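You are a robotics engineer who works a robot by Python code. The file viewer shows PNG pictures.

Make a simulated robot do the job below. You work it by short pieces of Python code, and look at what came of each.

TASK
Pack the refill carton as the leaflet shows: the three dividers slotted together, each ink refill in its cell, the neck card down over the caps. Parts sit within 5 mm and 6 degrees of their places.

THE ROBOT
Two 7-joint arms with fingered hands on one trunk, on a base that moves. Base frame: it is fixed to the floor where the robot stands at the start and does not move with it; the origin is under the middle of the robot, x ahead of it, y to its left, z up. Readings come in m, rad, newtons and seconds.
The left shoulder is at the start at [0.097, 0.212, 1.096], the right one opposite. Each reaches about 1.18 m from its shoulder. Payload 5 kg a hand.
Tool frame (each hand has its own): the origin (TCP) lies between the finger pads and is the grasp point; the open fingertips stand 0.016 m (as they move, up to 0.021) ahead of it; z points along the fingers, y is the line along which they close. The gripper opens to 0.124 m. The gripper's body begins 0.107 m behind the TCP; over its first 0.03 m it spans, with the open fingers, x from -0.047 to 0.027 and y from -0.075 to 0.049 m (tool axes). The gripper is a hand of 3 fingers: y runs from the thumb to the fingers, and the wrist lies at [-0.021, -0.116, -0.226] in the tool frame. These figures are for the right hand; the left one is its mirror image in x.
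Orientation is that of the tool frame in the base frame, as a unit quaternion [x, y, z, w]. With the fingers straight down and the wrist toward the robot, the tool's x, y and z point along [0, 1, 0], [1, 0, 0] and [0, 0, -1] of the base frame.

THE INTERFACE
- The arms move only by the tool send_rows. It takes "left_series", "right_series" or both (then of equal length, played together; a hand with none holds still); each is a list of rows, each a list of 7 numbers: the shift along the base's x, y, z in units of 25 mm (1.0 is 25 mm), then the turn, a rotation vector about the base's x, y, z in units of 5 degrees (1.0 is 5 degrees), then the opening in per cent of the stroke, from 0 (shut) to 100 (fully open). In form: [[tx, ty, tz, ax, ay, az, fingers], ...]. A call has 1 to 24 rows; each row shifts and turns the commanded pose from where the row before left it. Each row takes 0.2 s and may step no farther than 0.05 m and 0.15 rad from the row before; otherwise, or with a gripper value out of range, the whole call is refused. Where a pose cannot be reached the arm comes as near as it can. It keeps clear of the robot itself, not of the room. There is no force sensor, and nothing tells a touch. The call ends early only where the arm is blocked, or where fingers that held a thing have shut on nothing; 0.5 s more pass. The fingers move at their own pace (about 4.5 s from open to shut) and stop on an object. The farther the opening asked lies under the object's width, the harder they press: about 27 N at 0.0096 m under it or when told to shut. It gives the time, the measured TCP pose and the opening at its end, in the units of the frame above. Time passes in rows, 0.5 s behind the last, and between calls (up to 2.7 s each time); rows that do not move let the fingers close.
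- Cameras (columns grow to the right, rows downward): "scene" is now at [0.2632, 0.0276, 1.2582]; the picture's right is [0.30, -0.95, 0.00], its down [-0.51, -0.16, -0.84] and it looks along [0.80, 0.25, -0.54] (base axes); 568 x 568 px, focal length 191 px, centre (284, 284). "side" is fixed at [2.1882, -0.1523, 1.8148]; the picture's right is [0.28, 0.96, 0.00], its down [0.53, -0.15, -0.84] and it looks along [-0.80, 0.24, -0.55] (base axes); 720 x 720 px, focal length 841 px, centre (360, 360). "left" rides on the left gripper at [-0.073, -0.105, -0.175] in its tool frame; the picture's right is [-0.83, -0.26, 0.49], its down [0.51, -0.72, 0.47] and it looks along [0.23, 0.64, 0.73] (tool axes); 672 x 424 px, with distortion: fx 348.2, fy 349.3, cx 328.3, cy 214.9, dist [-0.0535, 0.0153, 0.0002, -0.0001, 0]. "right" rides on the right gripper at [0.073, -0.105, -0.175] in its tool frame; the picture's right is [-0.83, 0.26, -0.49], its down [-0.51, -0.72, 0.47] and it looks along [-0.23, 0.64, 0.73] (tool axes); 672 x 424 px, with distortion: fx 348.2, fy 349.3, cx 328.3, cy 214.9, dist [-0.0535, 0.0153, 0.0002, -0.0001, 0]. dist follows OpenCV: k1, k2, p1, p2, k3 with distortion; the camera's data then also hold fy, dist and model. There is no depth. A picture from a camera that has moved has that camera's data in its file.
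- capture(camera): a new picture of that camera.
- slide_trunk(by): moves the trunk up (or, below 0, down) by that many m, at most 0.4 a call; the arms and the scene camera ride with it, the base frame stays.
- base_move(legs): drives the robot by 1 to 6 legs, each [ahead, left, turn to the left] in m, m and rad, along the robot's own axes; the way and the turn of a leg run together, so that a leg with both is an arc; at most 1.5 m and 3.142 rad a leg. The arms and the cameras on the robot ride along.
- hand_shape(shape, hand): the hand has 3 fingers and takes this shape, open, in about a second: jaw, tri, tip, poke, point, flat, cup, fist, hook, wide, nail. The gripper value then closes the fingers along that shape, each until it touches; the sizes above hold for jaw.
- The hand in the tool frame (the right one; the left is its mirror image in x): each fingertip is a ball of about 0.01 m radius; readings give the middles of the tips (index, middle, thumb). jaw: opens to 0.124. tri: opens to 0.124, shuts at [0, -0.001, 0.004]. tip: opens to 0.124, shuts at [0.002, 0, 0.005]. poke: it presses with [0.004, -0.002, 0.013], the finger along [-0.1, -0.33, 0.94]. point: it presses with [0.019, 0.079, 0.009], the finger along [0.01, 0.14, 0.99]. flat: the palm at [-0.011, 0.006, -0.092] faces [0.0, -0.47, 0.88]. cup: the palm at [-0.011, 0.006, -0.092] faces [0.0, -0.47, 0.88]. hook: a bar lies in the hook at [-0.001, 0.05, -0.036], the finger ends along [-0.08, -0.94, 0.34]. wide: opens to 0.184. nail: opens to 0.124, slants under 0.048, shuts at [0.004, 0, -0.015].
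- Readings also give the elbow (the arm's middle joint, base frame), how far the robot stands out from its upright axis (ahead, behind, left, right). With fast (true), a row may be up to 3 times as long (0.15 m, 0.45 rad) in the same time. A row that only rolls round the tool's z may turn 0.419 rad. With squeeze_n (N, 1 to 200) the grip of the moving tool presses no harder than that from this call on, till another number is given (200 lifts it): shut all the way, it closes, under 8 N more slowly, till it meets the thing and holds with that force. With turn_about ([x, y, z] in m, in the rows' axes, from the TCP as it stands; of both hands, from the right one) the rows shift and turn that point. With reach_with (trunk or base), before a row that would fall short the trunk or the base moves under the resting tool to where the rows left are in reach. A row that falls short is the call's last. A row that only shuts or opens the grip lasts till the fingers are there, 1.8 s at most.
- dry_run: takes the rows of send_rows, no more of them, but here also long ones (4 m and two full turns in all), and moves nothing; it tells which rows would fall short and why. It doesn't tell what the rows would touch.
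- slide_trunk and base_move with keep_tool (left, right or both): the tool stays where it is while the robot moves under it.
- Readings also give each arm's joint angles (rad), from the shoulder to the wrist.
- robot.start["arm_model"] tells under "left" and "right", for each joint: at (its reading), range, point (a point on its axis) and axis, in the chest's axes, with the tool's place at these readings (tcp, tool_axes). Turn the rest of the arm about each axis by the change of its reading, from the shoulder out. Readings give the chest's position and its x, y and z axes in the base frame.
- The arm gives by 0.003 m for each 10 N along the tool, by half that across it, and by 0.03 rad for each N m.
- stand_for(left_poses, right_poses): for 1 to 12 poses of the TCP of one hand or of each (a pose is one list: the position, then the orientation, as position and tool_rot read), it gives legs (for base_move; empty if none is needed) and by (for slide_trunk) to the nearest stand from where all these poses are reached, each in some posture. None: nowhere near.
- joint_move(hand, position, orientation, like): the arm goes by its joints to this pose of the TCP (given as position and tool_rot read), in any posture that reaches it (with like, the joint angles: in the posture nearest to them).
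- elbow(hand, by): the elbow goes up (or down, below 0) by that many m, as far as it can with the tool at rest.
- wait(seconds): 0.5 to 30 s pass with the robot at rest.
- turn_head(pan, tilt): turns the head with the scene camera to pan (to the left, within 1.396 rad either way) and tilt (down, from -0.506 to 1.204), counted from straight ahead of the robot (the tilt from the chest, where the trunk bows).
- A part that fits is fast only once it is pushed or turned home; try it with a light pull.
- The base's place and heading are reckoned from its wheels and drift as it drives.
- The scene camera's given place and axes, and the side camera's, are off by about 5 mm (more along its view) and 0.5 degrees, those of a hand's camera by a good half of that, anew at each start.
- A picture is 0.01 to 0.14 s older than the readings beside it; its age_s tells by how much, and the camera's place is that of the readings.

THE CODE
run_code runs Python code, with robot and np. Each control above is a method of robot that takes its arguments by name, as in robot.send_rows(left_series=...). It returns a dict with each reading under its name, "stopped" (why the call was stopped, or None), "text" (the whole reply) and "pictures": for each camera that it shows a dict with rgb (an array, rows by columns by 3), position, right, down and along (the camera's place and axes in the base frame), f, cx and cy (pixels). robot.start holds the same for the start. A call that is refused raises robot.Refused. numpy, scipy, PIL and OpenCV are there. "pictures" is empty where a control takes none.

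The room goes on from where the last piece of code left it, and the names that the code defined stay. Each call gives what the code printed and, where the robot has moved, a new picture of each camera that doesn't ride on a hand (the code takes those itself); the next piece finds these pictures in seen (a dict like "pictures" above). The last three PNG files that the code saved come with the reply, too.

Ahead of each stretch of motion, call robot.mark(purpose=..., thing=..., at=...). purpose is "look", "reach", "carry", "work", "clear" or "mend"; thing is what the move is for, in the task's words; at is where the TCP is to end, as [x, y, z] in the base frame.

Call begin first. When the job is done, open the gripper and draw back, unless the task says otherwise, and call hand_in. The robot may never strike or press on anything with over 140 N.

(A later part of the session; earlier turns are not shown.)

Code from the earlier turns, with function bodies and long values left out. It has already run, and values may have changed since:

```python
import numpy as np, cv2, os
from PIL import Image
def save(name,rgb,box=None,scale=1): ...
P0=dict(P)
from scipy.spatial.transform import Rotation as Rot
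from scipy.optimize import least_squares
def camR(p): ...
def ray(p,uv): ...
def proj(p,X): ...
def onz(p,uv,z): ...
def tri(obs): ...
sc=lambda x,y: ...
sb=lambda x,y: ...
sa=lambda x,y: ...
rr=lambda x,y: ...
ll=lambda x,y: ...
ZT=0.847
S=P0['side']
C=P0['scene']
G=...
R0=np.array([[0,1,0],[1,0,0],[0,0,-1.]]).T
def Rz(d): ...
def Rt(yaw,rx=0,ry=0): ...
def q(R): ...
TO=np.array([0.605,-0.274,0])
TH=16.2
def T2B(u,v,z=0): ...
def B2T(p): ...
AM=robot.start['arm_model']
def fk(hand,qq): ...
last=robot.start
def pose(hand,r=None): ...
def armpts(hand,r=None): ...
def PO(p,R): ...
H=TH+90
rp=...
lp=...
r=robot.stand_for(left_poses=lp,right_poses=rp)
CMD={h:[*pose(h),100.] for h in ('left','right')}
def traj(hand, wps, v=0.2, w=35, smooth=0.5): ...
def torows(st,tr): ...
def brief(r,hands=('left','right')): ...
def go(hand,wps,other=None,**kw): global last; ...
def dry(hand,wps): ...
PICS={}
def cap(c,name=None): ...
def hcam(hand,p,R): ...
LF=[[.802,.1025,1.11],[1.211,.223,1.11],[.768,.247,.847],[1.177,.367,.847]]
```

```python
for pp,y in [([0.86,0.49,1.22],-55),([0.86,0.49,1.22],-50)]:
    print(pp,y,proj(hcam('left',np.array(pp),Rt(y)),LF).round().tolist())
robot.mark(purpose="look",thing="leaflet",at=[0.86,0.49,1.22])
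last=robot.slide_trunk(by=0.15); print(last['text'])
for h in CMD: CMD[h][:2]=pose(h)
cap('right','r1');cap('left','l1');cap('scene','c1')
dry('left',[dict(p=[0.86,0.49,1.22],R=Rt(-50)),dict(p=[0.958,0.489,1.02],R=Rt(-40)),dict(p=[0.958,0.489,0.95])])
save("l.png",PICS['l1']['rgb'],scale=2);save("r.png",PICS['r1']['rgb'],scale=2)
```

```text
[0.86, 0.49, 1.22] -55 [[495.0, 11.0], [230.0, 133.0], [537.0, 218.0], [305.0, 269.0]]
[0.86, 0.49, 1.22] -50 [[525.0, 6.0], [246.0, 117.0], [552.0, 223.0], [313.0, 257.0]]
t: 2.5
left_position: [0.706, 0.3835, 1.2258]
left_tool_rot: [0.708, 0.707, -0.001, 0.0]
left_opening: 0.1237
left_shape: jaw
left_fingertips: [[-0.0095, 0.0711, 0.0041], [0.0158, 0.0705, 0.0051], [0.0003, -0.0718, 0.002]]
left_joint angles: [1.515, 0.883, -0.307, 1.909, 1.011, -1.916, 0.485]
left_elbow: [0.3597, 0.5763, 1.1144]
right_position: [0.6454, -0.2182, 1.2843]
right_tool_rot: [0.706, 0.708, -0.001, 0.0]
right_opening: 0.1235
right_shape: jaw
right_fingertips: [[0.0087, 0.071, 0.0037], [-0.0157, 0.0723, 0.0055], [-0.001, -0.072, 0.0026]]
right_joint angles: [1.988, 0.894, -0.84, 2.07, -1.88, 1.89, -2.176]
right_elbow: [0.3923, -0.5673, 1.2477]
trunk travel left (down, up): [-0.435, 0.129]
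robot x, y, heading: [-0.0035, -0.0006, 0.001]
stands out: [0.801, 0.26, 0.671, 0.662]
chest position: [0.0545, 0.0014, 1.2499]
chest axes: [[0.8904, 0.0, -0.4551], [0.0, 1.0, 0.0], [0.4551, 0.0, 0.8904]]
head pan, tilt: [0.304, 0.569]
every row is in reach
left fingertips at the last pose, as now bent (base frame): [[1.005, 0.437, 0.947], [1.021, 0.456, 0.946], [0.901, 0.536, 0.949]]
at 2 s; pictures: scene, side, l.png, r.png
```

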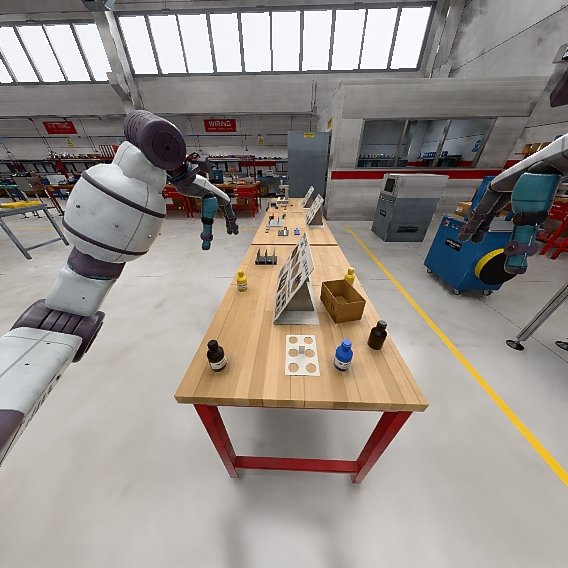

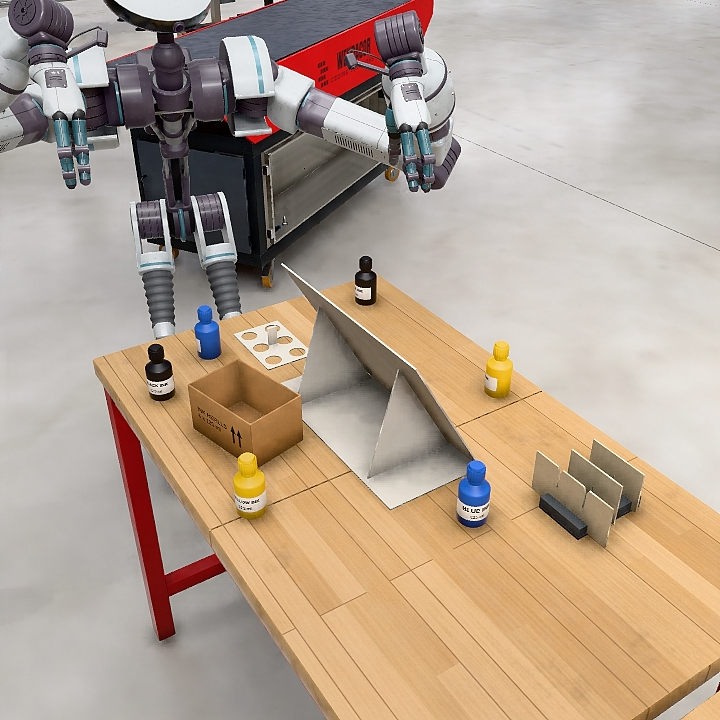

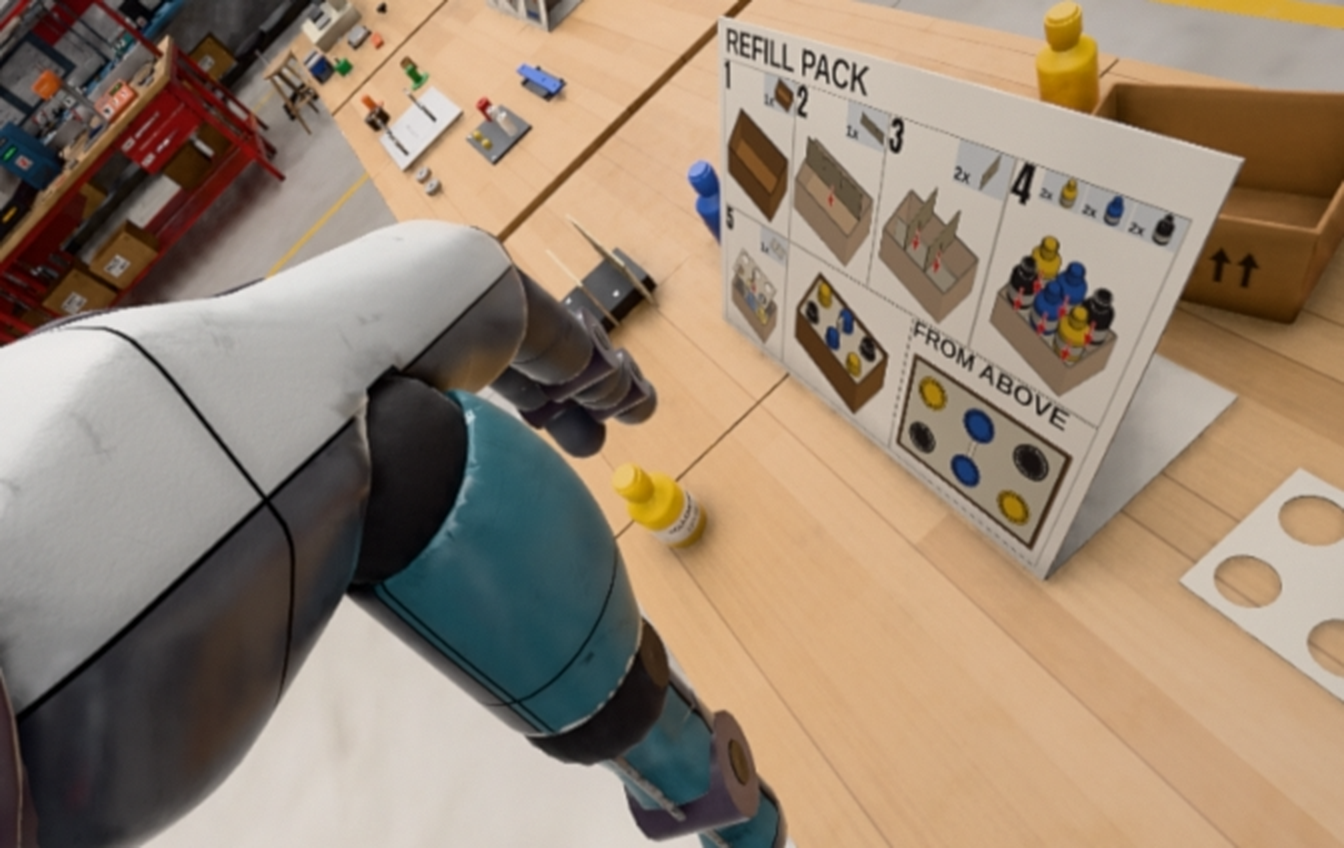

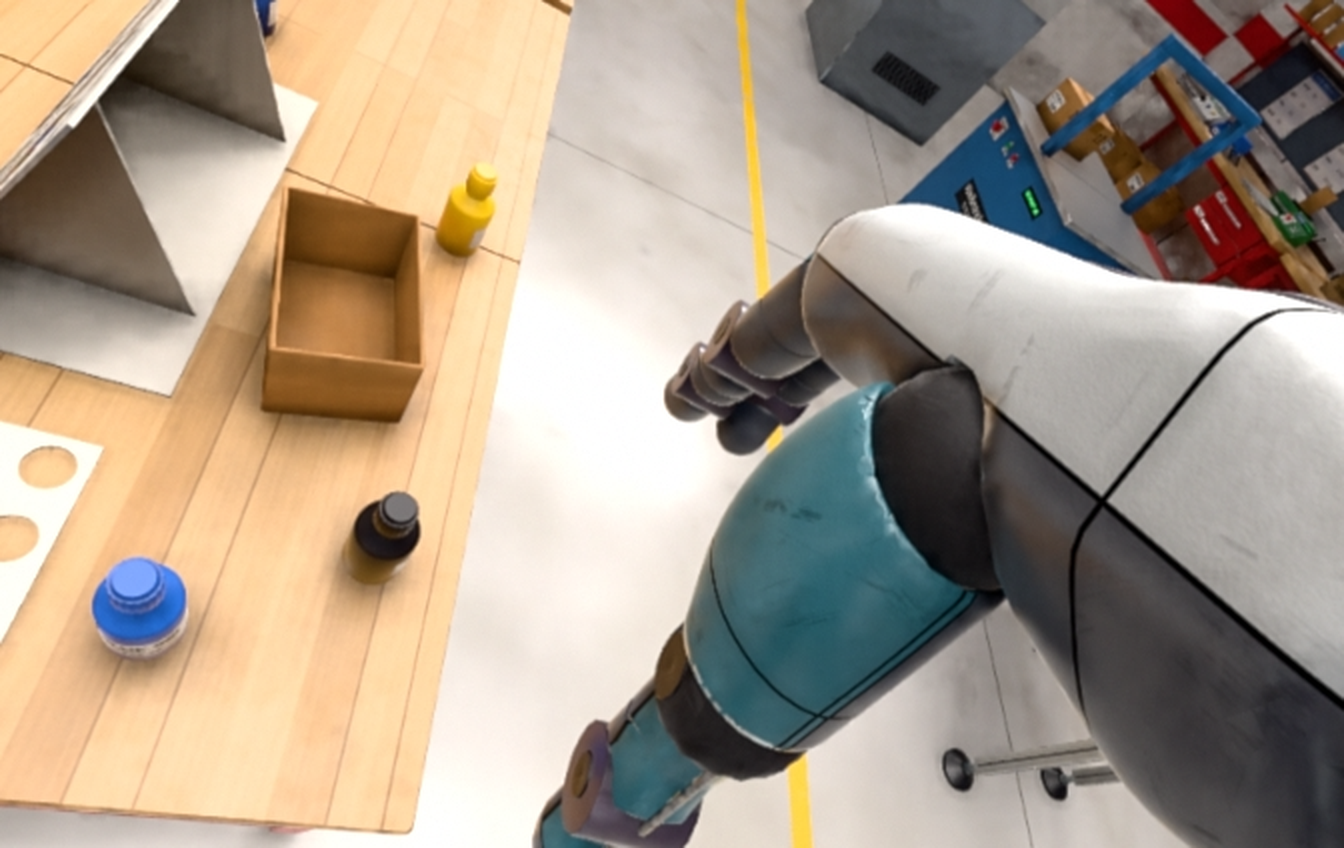

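```python
robot.mark(purpose="reach",thing="far yellow ink refill",at=[0.958,0.489,0.954])
go('left',[dict(p=[0.945,0.485,1.07],R=Rt(-30),g=50),dict(p=[0.958,0.489,1.01])])
cap('left','l2');cap('side','s2')
print(last['left_fingertips'],last['chest position'])
save("l.png",PICS['l2']['rgb'],scale=2)
```

```text
rows 12
t 5.3 stopped None
left [0.9552 0.4908 1.0097] err mm [-2.8  1.8 -0.3] deg [-0.1  -0.06  0.26] open 0.0613 q [1.649, 0.648, -0.492, 0.833, 1.124, -1.368, -0.632] elbow [0.445, 0.4879, 1.1249]
[[-0.0075, 0.0403, 0.0047], [0.0145, 0.041, 0.0047], [0.0003, -0.0416, 0.0038]] [0.0533, 0.001, 1.2497]
at 5 s; pictures: scene, side, l.png
```

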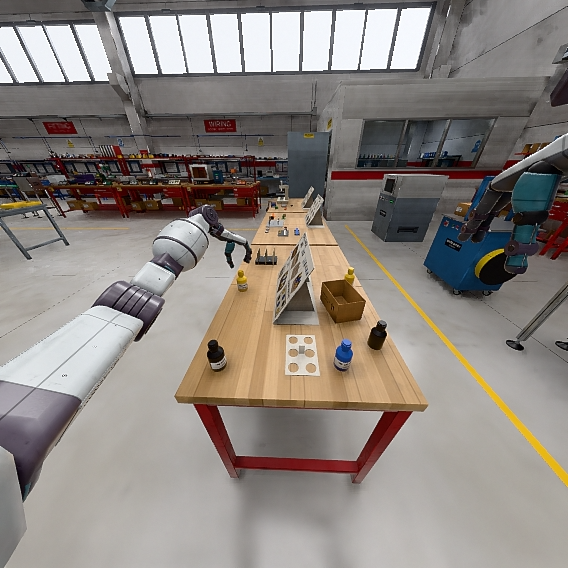

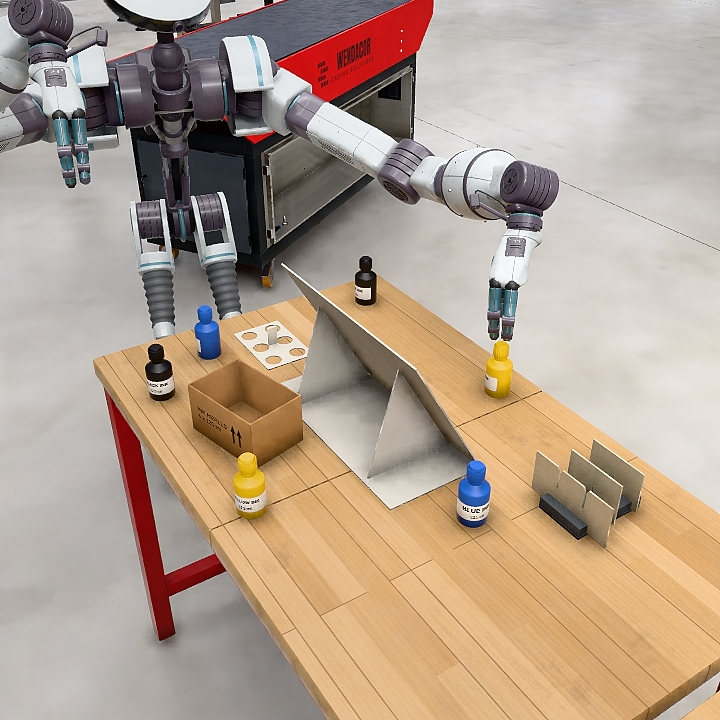

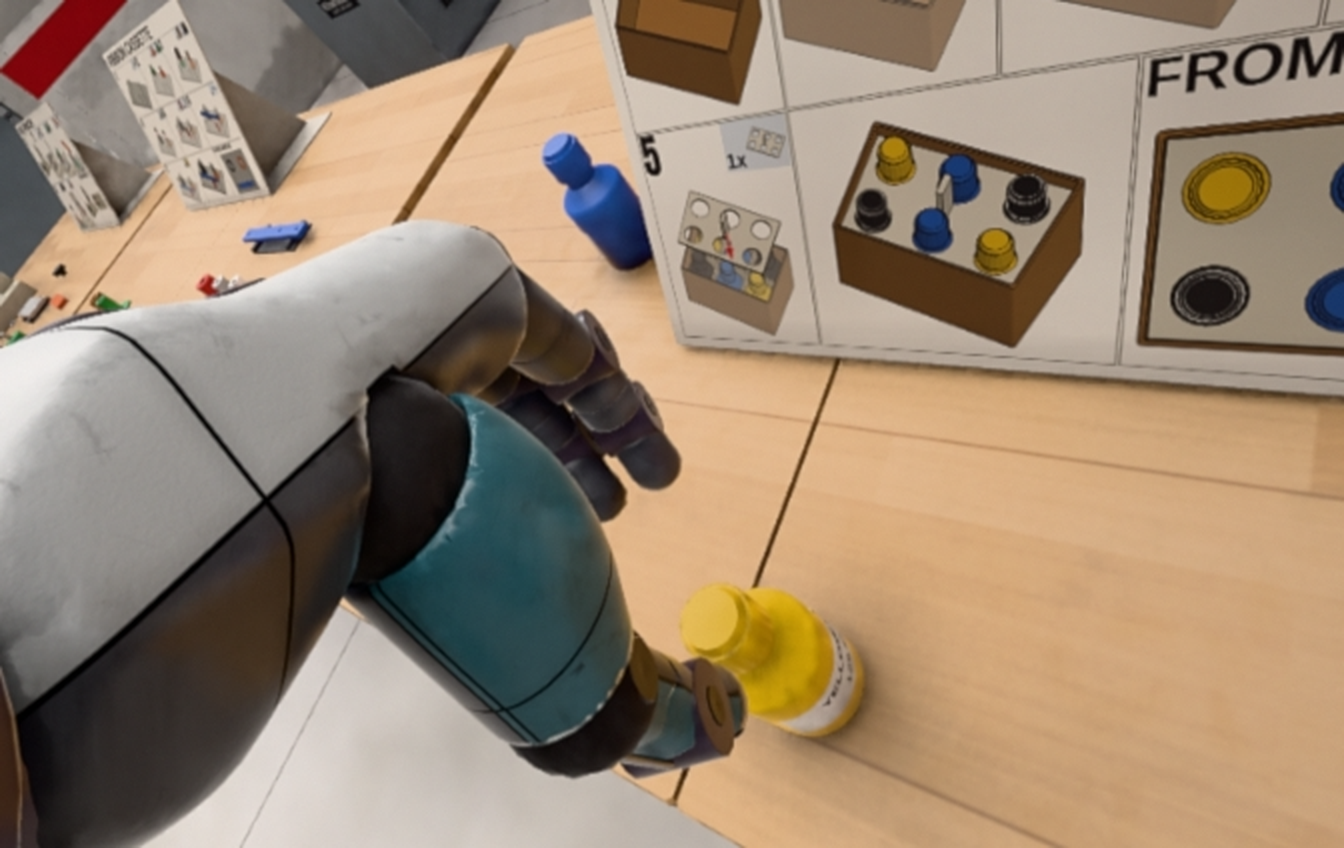

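```python
r=robot.capture(camera='left'); print(r.keys(), r['text']); print({k:v for k,v in r['pictures']['left'].items() if k!='rgb'}); print(PICS['l2']['position'])
for n,c in [('c0','scene'),('s0','side'),('l0','left'),('r0','right')]:
    PICS[n]=P0[c]; P0[c]['cam']=c
OBS={}
def ob(k,*a):
    OBS.setdefault(k,[]).extend(a)
c0=lambda x,y:('c0',(130+x/4,170+y/4)); b0=lambda x,y:('s0',(120+x/5,280+y/5)); a0=lambda x,y:('s0',(440+x/6,410+y/6))
h=lambda n,x,y:(n,(x/2,y/2))
ob('T_NR',c0(1331,871),('s0',(93,360)),h('r0',470,825),h('r1',412,833))
ob('bNR',c0(987,405),b0(342,524),h('r0',476,252),h('r1',423,367))
ob('bNL',c0(859,416),b0(590,398),h('r0',287,213),h('r1',268,347))
ob('bFL',c0(778,337),b0(903,571),h('r0',306,41),h('r1',285,186))
ob('bFR',c0(884,327),b0(654,724),h('r0',464,90),h('r1',419,215),h('l1',1114,82))
ob('T_bNR',c0(962,499),b0(368,741),h('r0',439,335),h('r1',399,421))
ob('T_bNL',c0(842,514),h('r0',277,310),h('r1',262,409),h('l1',1294,322))
ob('cFR',c0(746,563),b0(745,446),h('r0',79,340),h('r1',102,447),h('l1',1298,468))
ob('cFL',c0(612,560),h('l0',1200,488),h('l1',1181,579))
ob('cNL',c0(602,732),b0(788,204)); ob('cNR',c0(773,733),b0(569,272))
ob('sNR',c0(767,519),h('r0',164,286),h('l0',1268,261),h('r1',171,394),h('l1',1237,398))
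ob('sNL',c0(551,517),h('l0',1024,496),h('l1',1044,580))
ob('sFR',('s0',(391,508)),h('r1',318,102))
ob('blue1',c0(909,563),b0(423,143),h('r0',111,475),h('r1',133,579))
ob('black1',c0(1077,487),b0(179,338),h('r0',455,410),h('r1',400,507))
ob('yel1',c0(909,285),b0(637,886),h('r0',535,52),h('r1',484,173),h('l1',1063,13))
ob('yel2',c0(406,296),('s0',(501.3,345.3)),h('l1',624,477),h('l2',711,619))
ob('blue2',a0(218,333),h('l0',628,55),h('l1',700,171),h('l2',560,148))
ob('black2',c0(235,565),('s0',(366,260)))
ob('lfN',c0(745,220),('s0',(281,264)),h('l1',1243,158))
ob('lfF',('s0',(418,371)),h('l1',720,18))
def montage(items,name,half=14,scale=8,cols=6):
    # items: (pic,uv,label)
    s=2*half*scale; rows=(len(items)+cols-1)//cols; out=np.zeros((rows*(s+4),cols*(s+4),3),np.uint8)
    for i,(p,uv,lab) in enumerate(items):
        M=np.array([[1/scale,0,uv[0]-half-0.5+0.5/scale],[0,1/scale,uv[1]-half-0.5+0.5/scale]])
        t=cv2.warpAffine(p['rgb'],M,(s,s),flags=cv2.INTER_CUBIC|cv2.WARP_INVERSE_MAP)
        cv2.drawMarker(t,(s//2,s//2),(255,0,0),cv2.MARKER_CROSS,16,1); cv2.putText(t,lab,(2,14),0,0.5,(0,255,0),1)
        out[(i//cols)*(s+4):(i//cols)*(s+4)+s,(i%cols)*(s+4):(i%cols)*(s+4)+s]=t
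    Image.fromarray(out).save(name)
CAL={c:np.zeros(6) for c in('scene','side','left','right')}
def cor(p,cal=None):
    x=(cal or CAL)[p['cam']]; R=camR(p); R2=R@Rot.from_rotvec(x[3:]).as_matrix()
    d=dict(p); d['position']=p['position']+R@x[:3]; d['right'],d['down'],d['along']=R2.T; return d
def ba(verbose=True):
    ks=list(OBS); X0=np.array([tri([(cor(PICS[n]),uv) for n,uv in OBS[k]])[0] for k in ks]); cs=list(CAL)
    names=sorted({n for k in ks for n,_ in OBS[k]})
    def f(x):
        cal={c:x[6*i:6*i+6] for i,c in enumerate(cs)}; X=x[26:].reshape(-1,3); res=[]
        cp={n:cor(PICS[n],cal) for n in names}
        for k,Xk in zip(ks,X):
            for n,uv in OBS[k]: res+=list((proj(cp[n],Xk)[0]-uv)/0.5)
            if k.startswith('T_'): res.append((Xk[2]-x[24])/0.0005)
            if k[:-1] in('blue','black','yel'): res.append((Xk[2]-x[25])/0.0003)
        for c in cs:
            s=1 if c in('scene','side') else .55
            res+=list(cal[c][:3]/(np.array([.004,.004,.007])*s))+list(cal[c][3:]/(0.008*s))
        return np.array(res)
    s=least_squares(f,np.r_[np.concatenate([CAL[c] for c in cs]),ZT,.957,X0.ravel()],loss='soft_l1',x_scale=0.001)
    for i,c in enumerate(cs): CAL[c]=s.x[6*i:6*i+6]; print(c,CAL[c][:3]*1000,np.degrees(CAL[c][3:]))
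    PT=dict(zip(ks,s.x[26:].reshape(-1,3))); print('zt,zcap',s.x[24:26])
    if verbose:
        for k in ks: print(k,PT[k],[(n,np.round(proj(cor(PICS[n]),PT[k])[0]-uv,1).tolist()) for n,uv in OBS[k]])
    return PT
PT=ba()
it=[(PICS[n],uv,k+' '+n) for k in OBS for n,uv in OBS[k] if n!='c0']
montage(it[:30],'a.png');montage(it[30:],'b.png')
```

```text
dict_keys(['stopped', 'text', 'taken', 'pictures']) taken
{'position': array([0.8281, 0.4805, 1.1847]), 'right': array([-0.6398, -0.5896, -0.493 ]), 'down': array([-0.3744,  0.7992, -0.4701]), 'along': array([ 0.6712, -0.1162, -0.7321]), 'f': 348.2, 'cx': 328.3, 'cy': 214.9, 'fy': 349.3, 'dist': array([-0.0535,  0.0153,  0.0002, -0.0001,  0.    ]), 'model': 'radial', 'age_s': 0.027}
[0.8281 0.4805 1.1847]
scene [-4.8741 -3.6405 -0.9809] [ 0.0032 -0.4392 -0.0836]
side [  0.1627   3.5423 -10.1188] [0.1766 0.258  0.2774]
left [-1.1456  4.8045 -2.9413] [-0.0385 -0.6784  0.2662]
right [1.3378 2.1813 1.6427] [-0.3014 -0.056  -0.2184]
zt,zcap [0.8483 0.9579]
T_NR [ 0.5992 -0.2685  0.8479] [('c0', [0.9, -0.3]), ('s0', [-0.5, -1.2]), ('r0', [-0.0, -0.0]), ('r1', [-0.6, -0.3])]
bNR [ 0.9043 -0.0926  0.9476] [('c0', [-0.1, -0.2]), ('s0', [0.1, -0.0]), ('r0', [0.0, 0.2]), ('r1', [0.1, -0.0])]
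bNL [0.8454 0.0109 0.9473] [('c0', [-0.4, 0.7]), ('s0', [1.4, -0.6]), ('r0', [0.5, -0.0]), ('r1', [0.1, 0.2])]
bFL [0.9947 0.0946 0.9485] [('c0', [0.5, -0.4]), ('s0', [-0.2, 0.4]), ('r0', [-0.1, -0.5]), ('r1', [-0.2, 0.4])]
bFR [ 1.0556 -0.0063  0.9473] [('c0', [0.3, -0.3]), ('s0', [-0.0, 0.3]), ('r0', [-0.4, -0.1]), ('r1', [-0.2, 0.4]), ('l1', [-0.0, -0.4])]
T_bNR [ 0.9037 -0.0939  0.8483] [('c0', [-0.4, 0.0]), ('s0', [0.1, -0.1]), ('r0', [0.3, -0.3]), ('r1', [-0.1, 0.8])]
T_bNL [0.8453 0.0081 0.8488] [('c0', [0.1, 0.2]), ('r0', [0.2, 0.1]), ('r1', [0.2, 0.9]), ('l1', [-0.7, 0.4])]
cFR [0.7523 0.0808 0.8498] [('c0', [-0.5, -0.0]), ('s0', [-0.2, 0.6]), ('r0', [-0.2, -0.6]), ('r1', [0.5, -0.2]), ('l1', [0.4, 0.4])]
cFL [0.7223 0.1842 0.8504] [('c0', [0.2, 0.0]), ('l0', [0.2, -0.2]), ('l1', [-0.5, 0.4])]
cNL [0.5607 0.1398 0.85  ] [('c0', [-0.3, -0.1]), ('s0', [-0.3, 0.1])]
cNR [0.5923 0.0348 0.851 ] [('c0', [-0.0, -0.0]), ('s0', [-0.0, 0.0])]
sNR [0.8166 0.0725 0.8483] [('c0', [-0.4, 0.4]), ('r0', [0.2, -0.2]), ('l0', [0.2, 0.0]), ('r1', [-0.4, 0.9]), ('l1', [-0.4, -0.8])]
sNL [0.7621 0.2559 0.8499] [('c0', [-0.2, -0.0]), ('l0', [-0.0, 0.2]), ('l1', [0.1, -0.3])]
sFR [1.2209 0.1909 0.8517] [('s0', [-0.2, 0.1]), ('r1', [-0.2, -0.2])]
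blue1 [ 0.6525 -0.0265  0.958 ] [('c0', [-0.3, 0.3]), ('s0', [0.3, 0.5]), ('r0', [-0.2, 0.2]), ('r1', [0.5, -0.1])]
black1 [ 0.7753 -0.1382  0.9579] [('c0', [-0.1, -0.3]), ('s0', [-0.2, 0.1]), ('r0', [0.2, -0.3]), ('r1', [-0.5, 0.6])]
yel1 [ 1.1513 -0.0283  0.9579] [('c0', [0.1, 0.6]), ('s0', [0.2, 0.0]), ('r0', [0.3, -0.1]), ('r1', [-0.1, -0.1]), ('l1', [0.2, 0.1])]
yel2 [0.9593 0.5015 0.9579] [('c0', [-0.0, -0.2]), ('s0', [0.3, -0.3]), ('l1', [0.6, -0.3]), ('l2', [-0.0, 0.1])]
blue2 [1.2751 0.3125 0.9579] [('s0', [0.0, -0.2]), ('l0', [0.6, 0.7]), ('l1', [-0.1, -0.2]), ('l2', [-0.4, -0.3])]
black2 [0.5286 0.3608 0.9579] [('c0', [0.2, 0.1]), ('s0', [0.1, -0.5])]
lfN [0.8031 0.1105 1.1135] [('c0', [0.5, -0.1]), ('s0', [0.3, -0.0]), ('l1', [0.0, 0.0])]
lfF [1.2129 0.231  1.1121] [('s0', [-0.5, 0.1]), ('l1', [-0.6, 0.1])]
at 5 s; pictures: a.png, b.png
```

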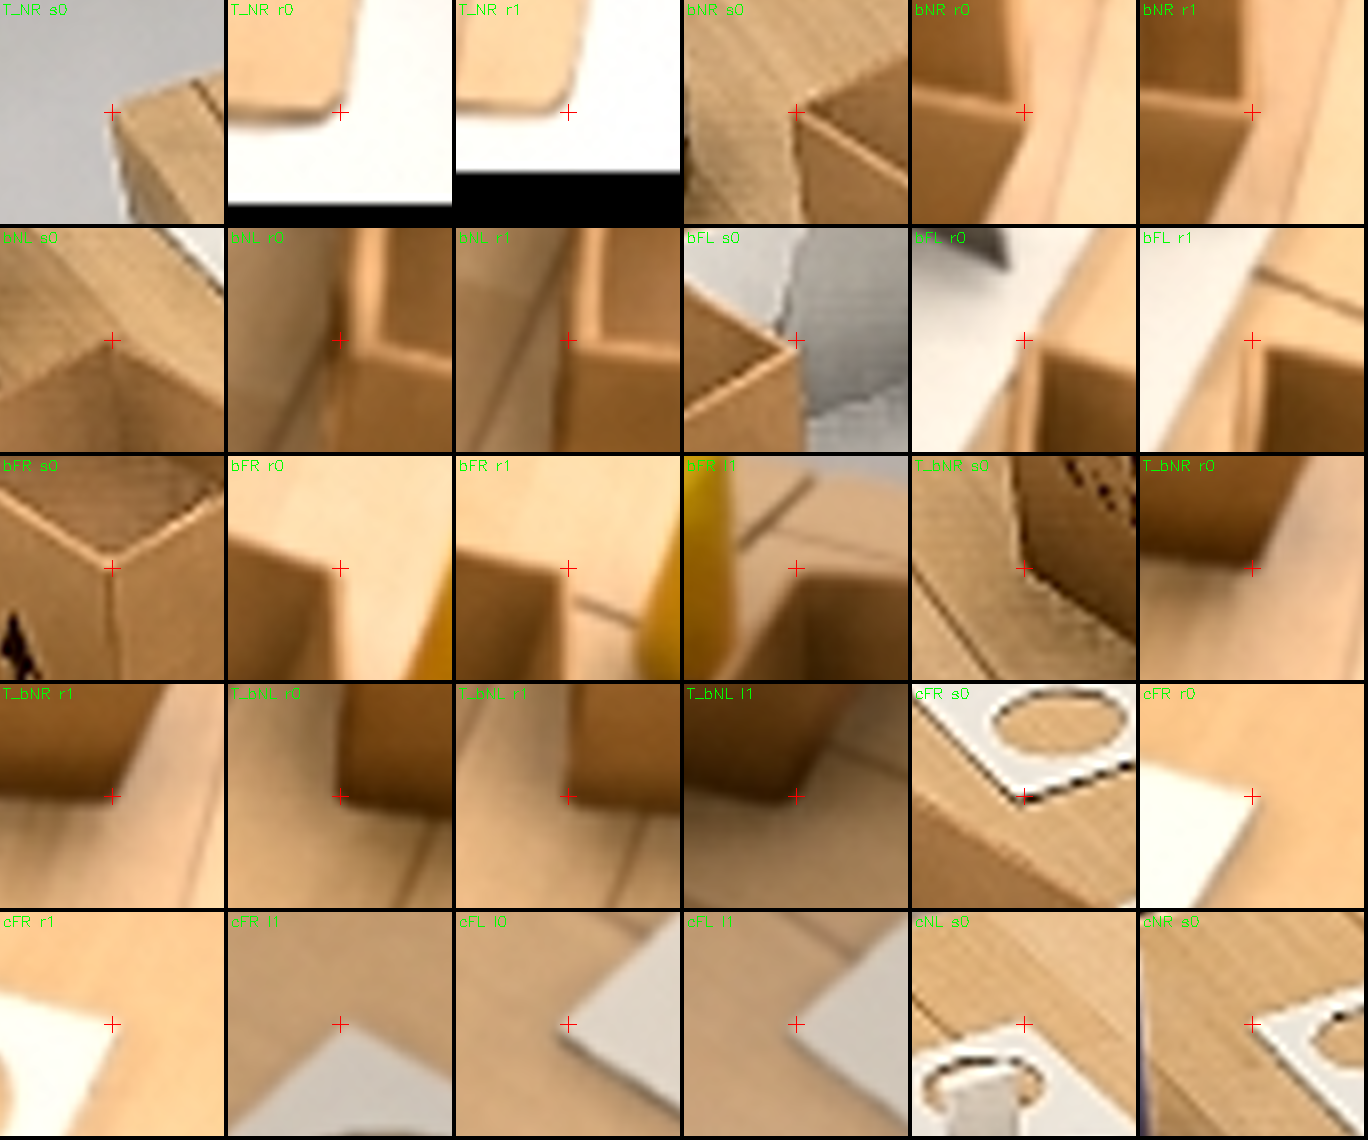

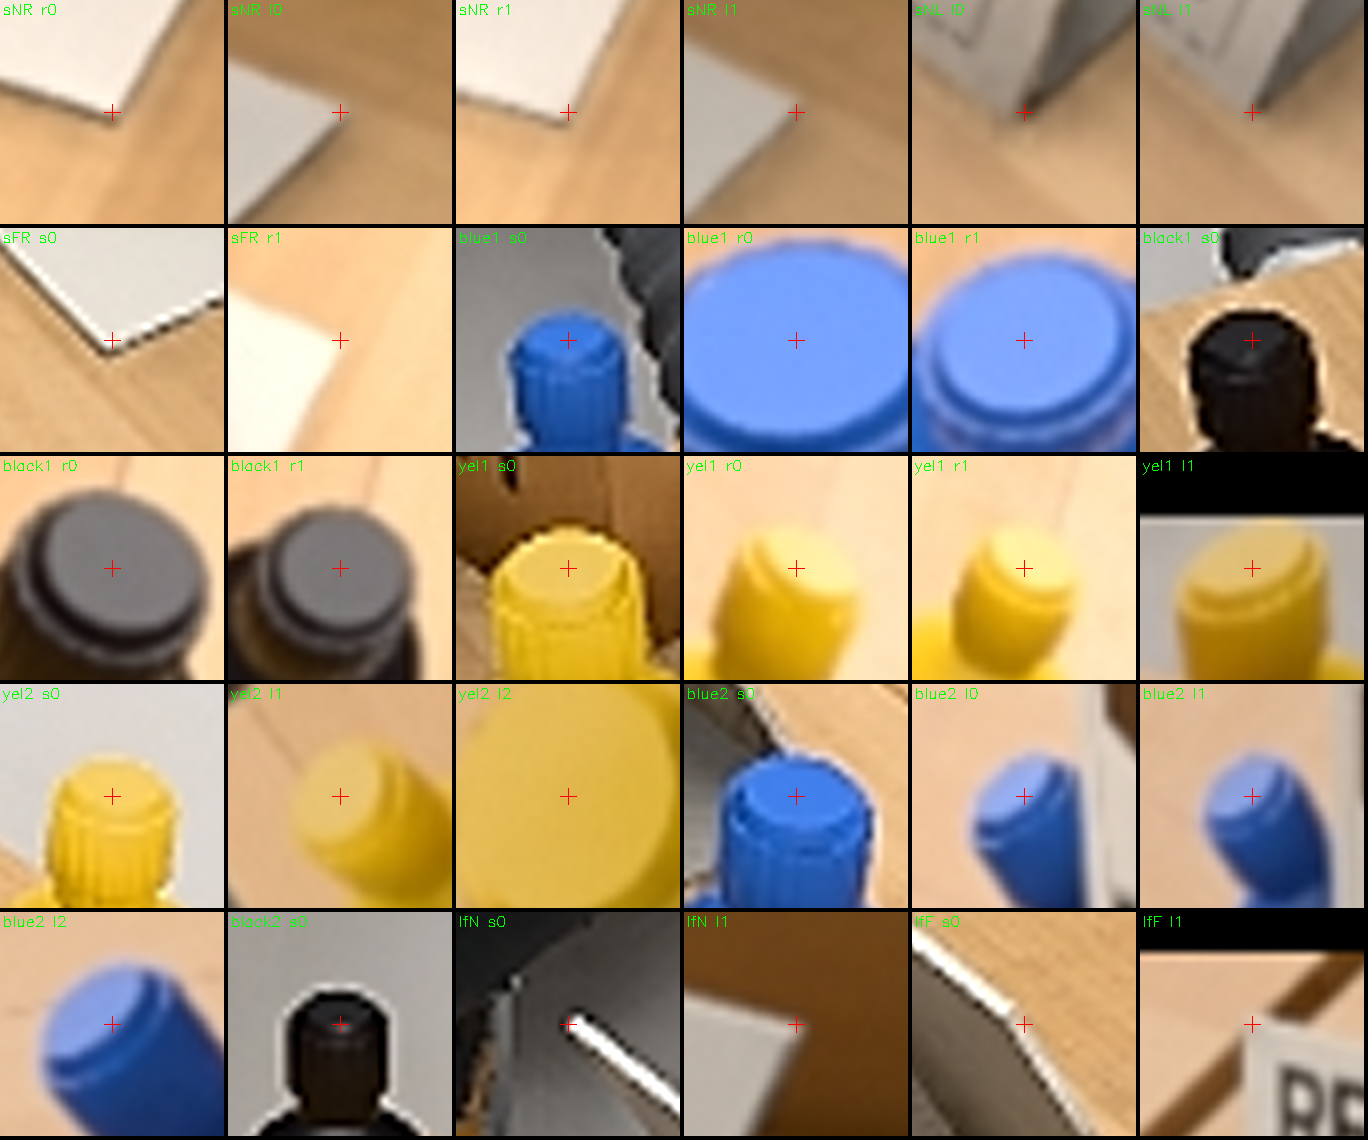

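```python
for n in('c0','s0','l0','r0'): PICS[n]['read']={k:v for k,v in robot.start.items() if k not in('pictures','text')}
def tips(hand,r):
    p,R=pose(hand,r); return p+np.array(r[hand+'_fingertips'])@R.T
def circ(c,r,n=48,R=None):
    a=np.linspace(0,2*np.pi,n); X=np.stack([r*np.cos(a),r*np.sin(a),0*a],1)
    return np.array(c)+(X if R is None else X@R.T)
def ball(p,c,r=0.01):
    d=c-p['position']; d/=np.linalg.norm(d); a=np.cross(d,[0.1,0.2,1]); a/=np.linalg.norm(a); return circ(c,r,R=np.stack([a,np.cross(d,a),d],1))
def overlay(p,polys,box,scale,name=None,gamma=1,grid=0):
    x0,y0,x1,y1=box
    M=np.array([[1/scale,0,x0-0.5+0.5/scale],[0,1/scale,y0-0.5+0.5/scale]])
    t=cv2.warpAffine(p['rgb'],M,(int((x1-x0)*scale),int((y1-y0)*scale)),flags=cv2.INTER_CUBIC|cv2.WARP_INVERSE_MAP)
    if gamma!=1: t=(255*(t/255.)**gamma).astype(np.uint8)
    for it in polys:
        X,col=it if isinstance(it,tuple) else (it,(255,0,0))
        X=np.array(X); uv=proj(p,X) if X.shape[-1]==3 else X
        uv=((uv-[x0,y0])*scale-0.5)*16
        if len(uv)==1: cv2.drawMarker(t,tuple(int(v) for v in uv[0]/16),col,cv2.MARKER_CROSS,12,1)
        else: cv2.polylines(t,[uv.astype(np.int32)],False,col,1,cv2.LINE_AA,4)
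    if name: Image.fromarray(t).save(name)
    return t
def hstack(ts,name):
    H=max(t.shape[0] for t in ts); Image.fromarray(np.hstack([np.pad(t,((0,H-t.shape[0]),(0,4),(0,0))) for t in ts])).save(name)
def tipov(n,hand,box,s):
    p=PICS[n]; pc=cor(p); T=tips(hand,p['read'])
    return overlay(p,[(proj(p,ball(p,t)),(255,0,0)) for t in T]+[(proj(pc,ball(pc,t)),(0,255,0)) for t in T],box,s,gamma=0.6)
hstack([tipov('l1','left',(250,150,350,250),5),tipov('l2','left',(270,190,370,290),5),tipov('r1','right',(315,150,415,250),5)],'a.png')
hstack([tipov('s0','left',(390,220,445,275),8),tipov('s0','right',(65,220,120,275),8),tipov('s2','left',(475,300,530,355),8)],'b.png')
```

```text
at 5 s; pictures: a.png, b.png
```

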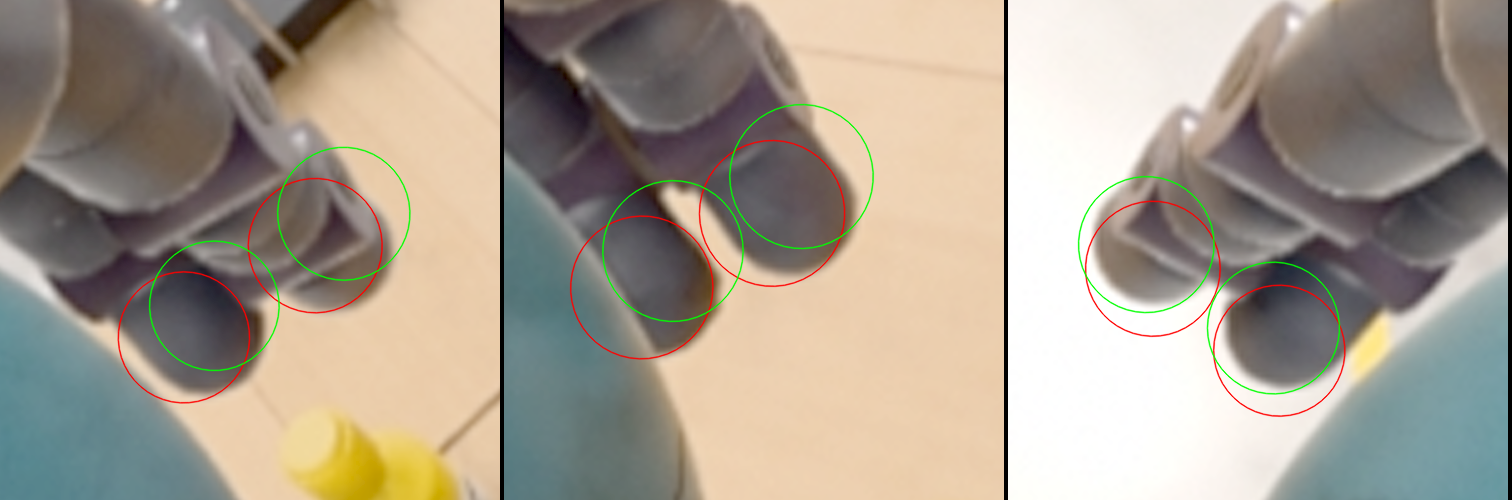

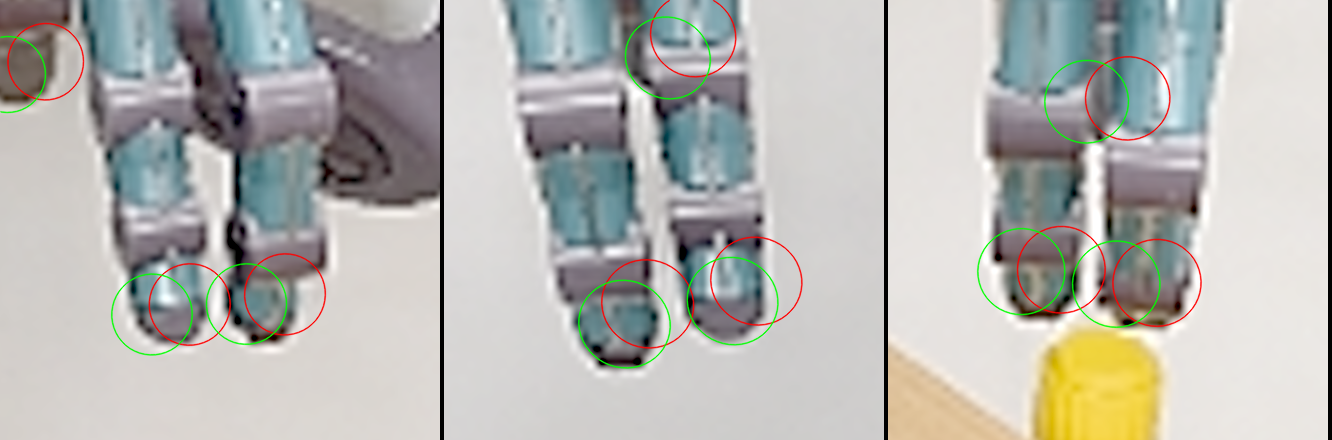

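```python
# tip observations: (picture, hand, station picture, tip index, uv)
TOB=[('l1','left','l1',0,(316.6,200.4)),('l1','left','l1',1,(291,216)),('l2','left','l2',0,(328.4,232.6)),('l2','left','l2',1,(301.2,248)),
('r1','right','r1',0,(343.8,199)),('r1','right','r1',1,(370.2,215.6)),
('s0','left','l0',0,(411,258.5)),('s0','left','l0',1,(422.9,258.1)),('s0','right','r0',1,(87.6,261)),('s0','right','r0',0,(100.4,257.9)),
('s2','left','l2',0,(494.5,335.4)),('s2','left','l2',1,(506.6,335.8))]
DEL={}
def shift(p,d):
    c=np.array(p['read'][p['cam']+'_position']); A=Rot.from_rotvec(d[3:]).as_matrix(); e=dict(p)
    e['position']=c+d[:3]+A@(p['position']-c)
    for k in('right','down','along'): e[k]=A@p[k]
    return e
def ba(verbose=True):
    ks=list(OBS); X0=np.array([tri([(cor(PICS[n]),uv) for n,uv in OBS[k]])[0] for k in ks]); cs=list(CAL)
    names=sorted({n for k in ks for n,_ in OBS[k]}|{t[0] for t in TOB}); hn=[n for n in names if n[0] in'lr']; N=26+6*len(hn)
    def unpack(x):
        cal={c:x[6*i:6*i+6] for i,c in enumerate(cs)}; dl=dict(zip(hn,x[26:N].reshape(-1,6)))
        cp={n:cor(PICS[n],cal) for n in names}
        for n in hn: cp[n]=shift(cp[n],dl[n])
        return cal,dl,cp,x[N:].reshape(-1,3)
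    def f(x):
        cal,dl,cp,X=unpack(x); res=[]
        for k,Xk in zip(ks,X):
            for n,uv in OBS[k]: res+=list((proj(cp[n],Xk)[0]-uv)/0.6)
            if k.startswith('T_'): res.append((Xk[2]-x[24])/0.0005)
            if k[:-1] in('blue','black','yel'): res.append((Xk[2]-x[25])/0.0003)
        for n,hd,st,i,uv in TOB: res+=list((proj(cp[n],tips(hd,PICS[st]['read'])[i]+dl[st][:3])[0]-uv)/0.9)
        for n in hn: res+=list(dl[n][:3]/0.0015)+list(dl[n][3:]/0.003)
        for c in cs:
            s=1 if c in('scene','side') else .55
            res+=list(cal[c][:3]/(np.array([.004,.004,.007])*s))+list(cal[c][3:]/(0.008*s))
        return np.array(res)
    s=least_squares(f,np.r_[np.concatenate([CAL[c] for c in cs]),ZT,.957,np.zeros(N-26),X0.ravel()],loss='soft_l1',x_scale=0.001)
    cal,dl,cp,X=unpack(s.x); CAL.update(cal); DEL.update(dl)
    for c,v in {**cal,**dl}.items(): print(c,(v[:3]*1000).round(1),np.degrees(v[3:]).round(2))
    PT=dict(zip(ks,X)); print('zt,zcap',s.x[24:26],'cost',s.cost)
    if verbose:
        for k in ks: print(k,PT[k])
    return PT,cp
PT,CP=ba()
p=cor(PICS['l2']); zc=PT['yel2'][2]-DEL['l2'][2]; c=onz(p,(355.5,309.5),zc); print('cap rel',c)
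def bottle(c,R=None,prof=((0,.0115),(.003,.0138),(.023,.0138),(.040,.024),(.108,.024))):
    R=np.eye(3) if R is None else R
    return [circ(np.array(c)-R[:,2]*d,r,R=R) for d,r in prof]
hstack([overlay(p,bottle(c),(330,280,440,380),6),overlay(CP['s0'],bottle(PT['blue2']),(450,455,500,535),8),overlay(CP['r0'],bottle(PT['black1']),(180,190,250,265),6)],'a.png')
```

```text
scene [-1.3 -6.   3. ] [ 0.09 -0.44 -0.08]
side [-1.7  1.6  0.6] [0.18 0.21 0.33]
left [-0.9 -0.1 -1.4] [-0.   -0.42  0.18]
right [0.1 3.2 5.1] [-0.04  0.05 -0.05]
l0 [-0.5  0.3  0.3] [0.   0.11 0.  ]
l1 [-0.4  0.3 -0.7] [ 0.13 -0.01  0.  ]
l2 [0.1 0.1 0.4] [-0.07 -0.11 -0.01]
r0 [ 0.5 -0.3  1.1] [ 0.01 -0.03 -0.  ]
r1 [-0.1 -0.5 -1.4] [-0.03  0.01  0.02]
zt,zcap [0.8526 0.9611] cost 31.253885770389182
T_NR [ 0.6024 -0.2668  0.8523]
bNR [ 0.904  -0.0933  0.9508]
bNL [0.8456 0.0089 0.9507]
bFL [0.9942 0.0922 0.9518]
bFR [ 1.0547 -0.0078  0.9508]
T_bNR [ 0.9041 -0.0944  0.8526]
T_bNL [0.8464 0.0065 0.853 ]
cFR [0.7542 0.0784 0.8537]
cFL [0.7244 0.1811 0.8546]
cNL [0.5639 0.137  0.8542]
cNR [0.5952 0.0329 0.8552]
sNR [0.8178 0.0701 0.8528]
sNL [0.7639 0.2523 0.8539]
sFR [1.2191 0.1876 0.8561]
blue1 [ 0.6546 -0.0281  0.9612]
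black1 [ 0.7759 -0.1385  0.9611]
yel1 [ 1.1499 -0.0296  0.9612]
yel2 [0.9601 0.4962 0.9611]
blue2 [1.2726 0.3084 0.9611]
black2 [0.5323 0.3562 0.9611]
lfN [0.8051 0.1084 1.1156]
lfF [1.2111 0.2277 1.114 ]
cap rel [0.9599 0.4962 0.9607]
at 5 s; pictures: a.png
```

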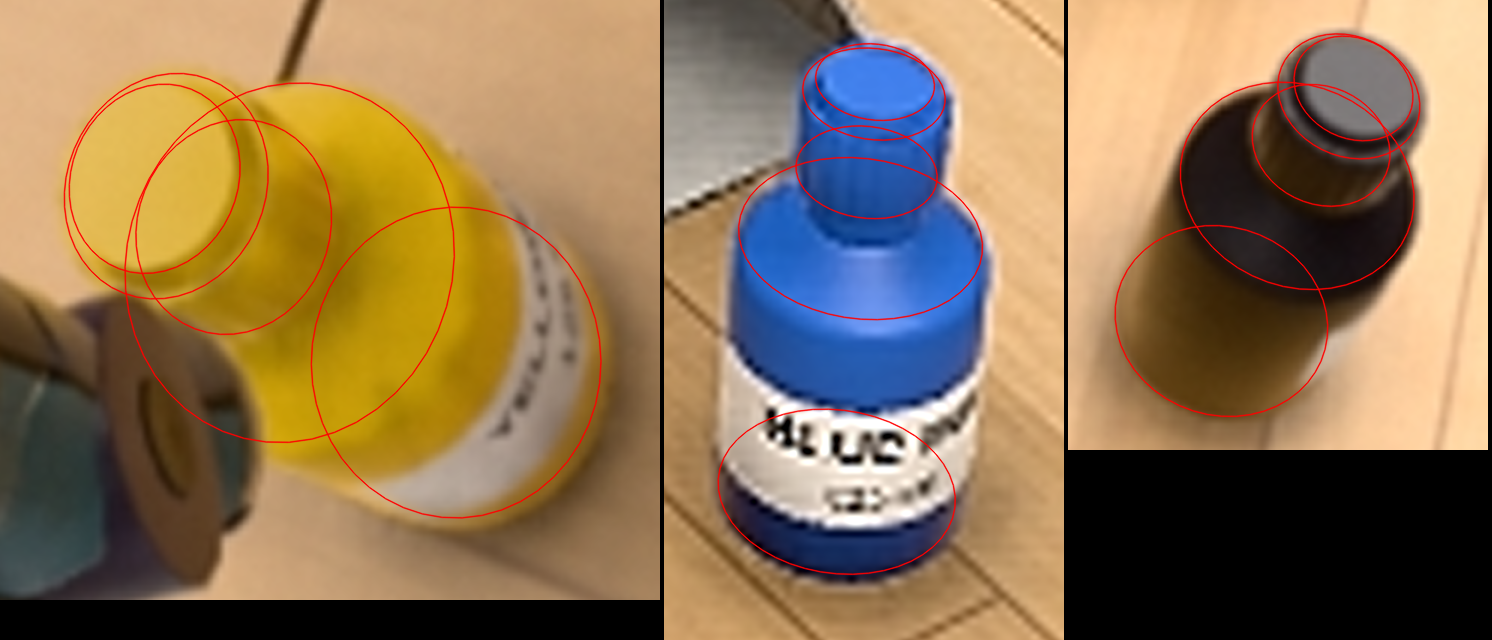

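```python
BP=((0,.012),(.003,.0145),(.024,.0145),(.042,.025),(.110,.025))
def sync(hand): CMD[hand][0]=pose(hand)[0]
sync('left')
tg=np.array([0.9599,0.4962,0.9555])-Rt(-30)@[0.0033,0.0013,0]
go('left',[dict(p=tg+[0,0,0.035]),dict(p=tg,g=38)],v=0.08,smooth=0.4)
p=cap('left','l3'); cap('side','s3'); print(last['left_fingertips'])
hstack([overlay(cor(p),bottle([0.9599,0.4962,0.9607],prof=BP),(290,220,440,370),6,gamma=0.8),tipov('s3','left',(470,310,535,400),8)],'a.png')
```

```text
rows 6
t 7.0 stopped None
left [0.9573 0.4948 0.9574] err mm [0.2 0.8 1.9] deg [-0.04 -0.16  0.41] open 0.0479 q [1.597, 0.634, -0.48, 0.801, 1.124, -1.307, -0.674] elbow [0.4417, 0.4822, 1.0988]
[[-0.0081, 0.0326, 0.0054], [0.0151, 0.034, 0.0045], [0.0006, -0.0335, 0.0027]]
at 7 s; pictures: scene, side, a.png
```

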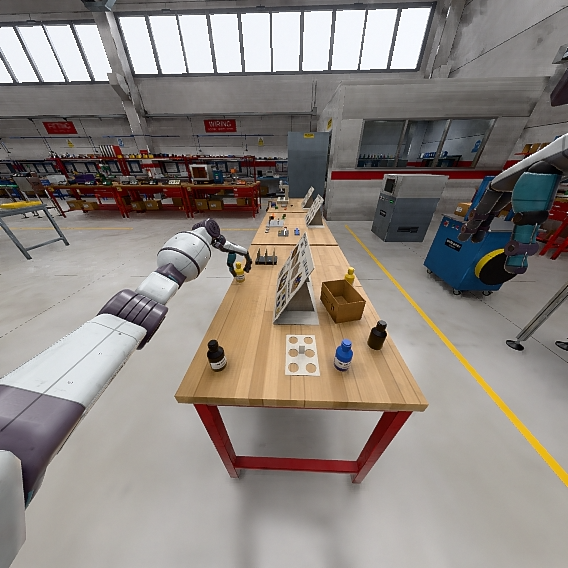

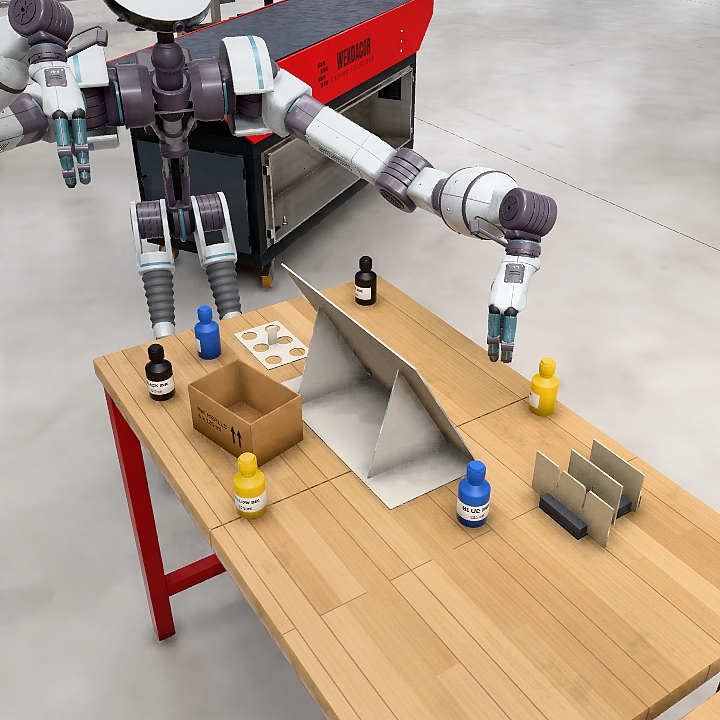

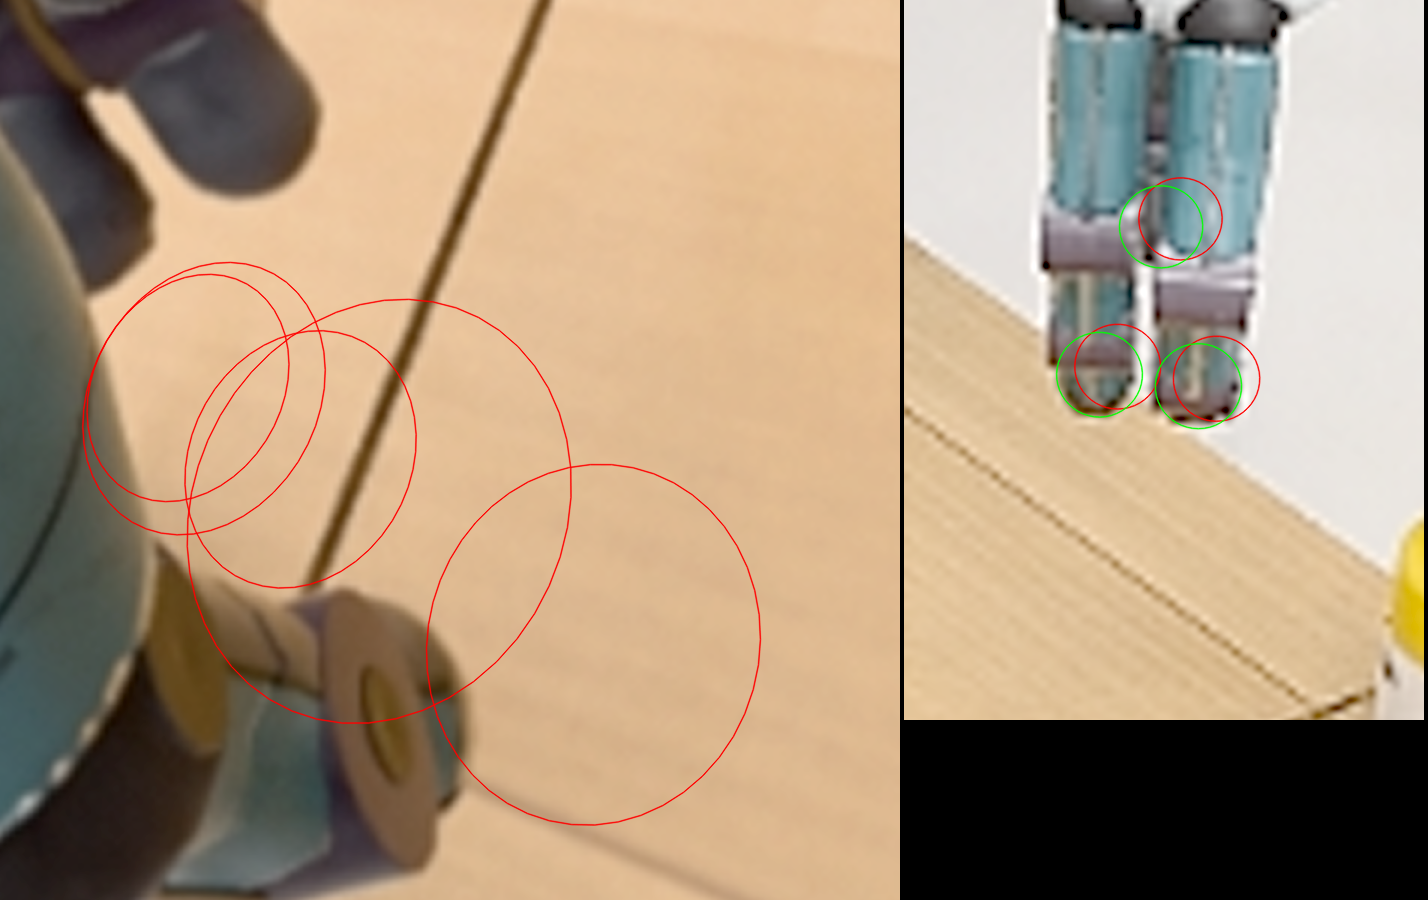

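```python
p=cap('side','s3b'); pl=cap('left','l3b'); pc=cap('scene','c3')
d=np.abs(p['rgb'].astype(int)-PICS['s2']['rgb']).max(2).astype(np.uint8)
d2=np.abs(p['rgb'].astype(int)-PICS['s3']['rgb']).max(2); print(d2[340:430,520:570].max())
c=onz(cor(p),(548,361.5),0.9611); print(c,B2T(c))
hstack([np.dstack([d]*3),overlay(cor(p),bottle(c,prof=BP),(510,340,580,430),8)],'a.png')
save('l.png',pl['rgb'],scale=2)
```

```text
4
[1.0379 0.5533 0.9611] [0.6465 0.6737 0.9611]
at 7 s; pictures: a.png, l.png
```

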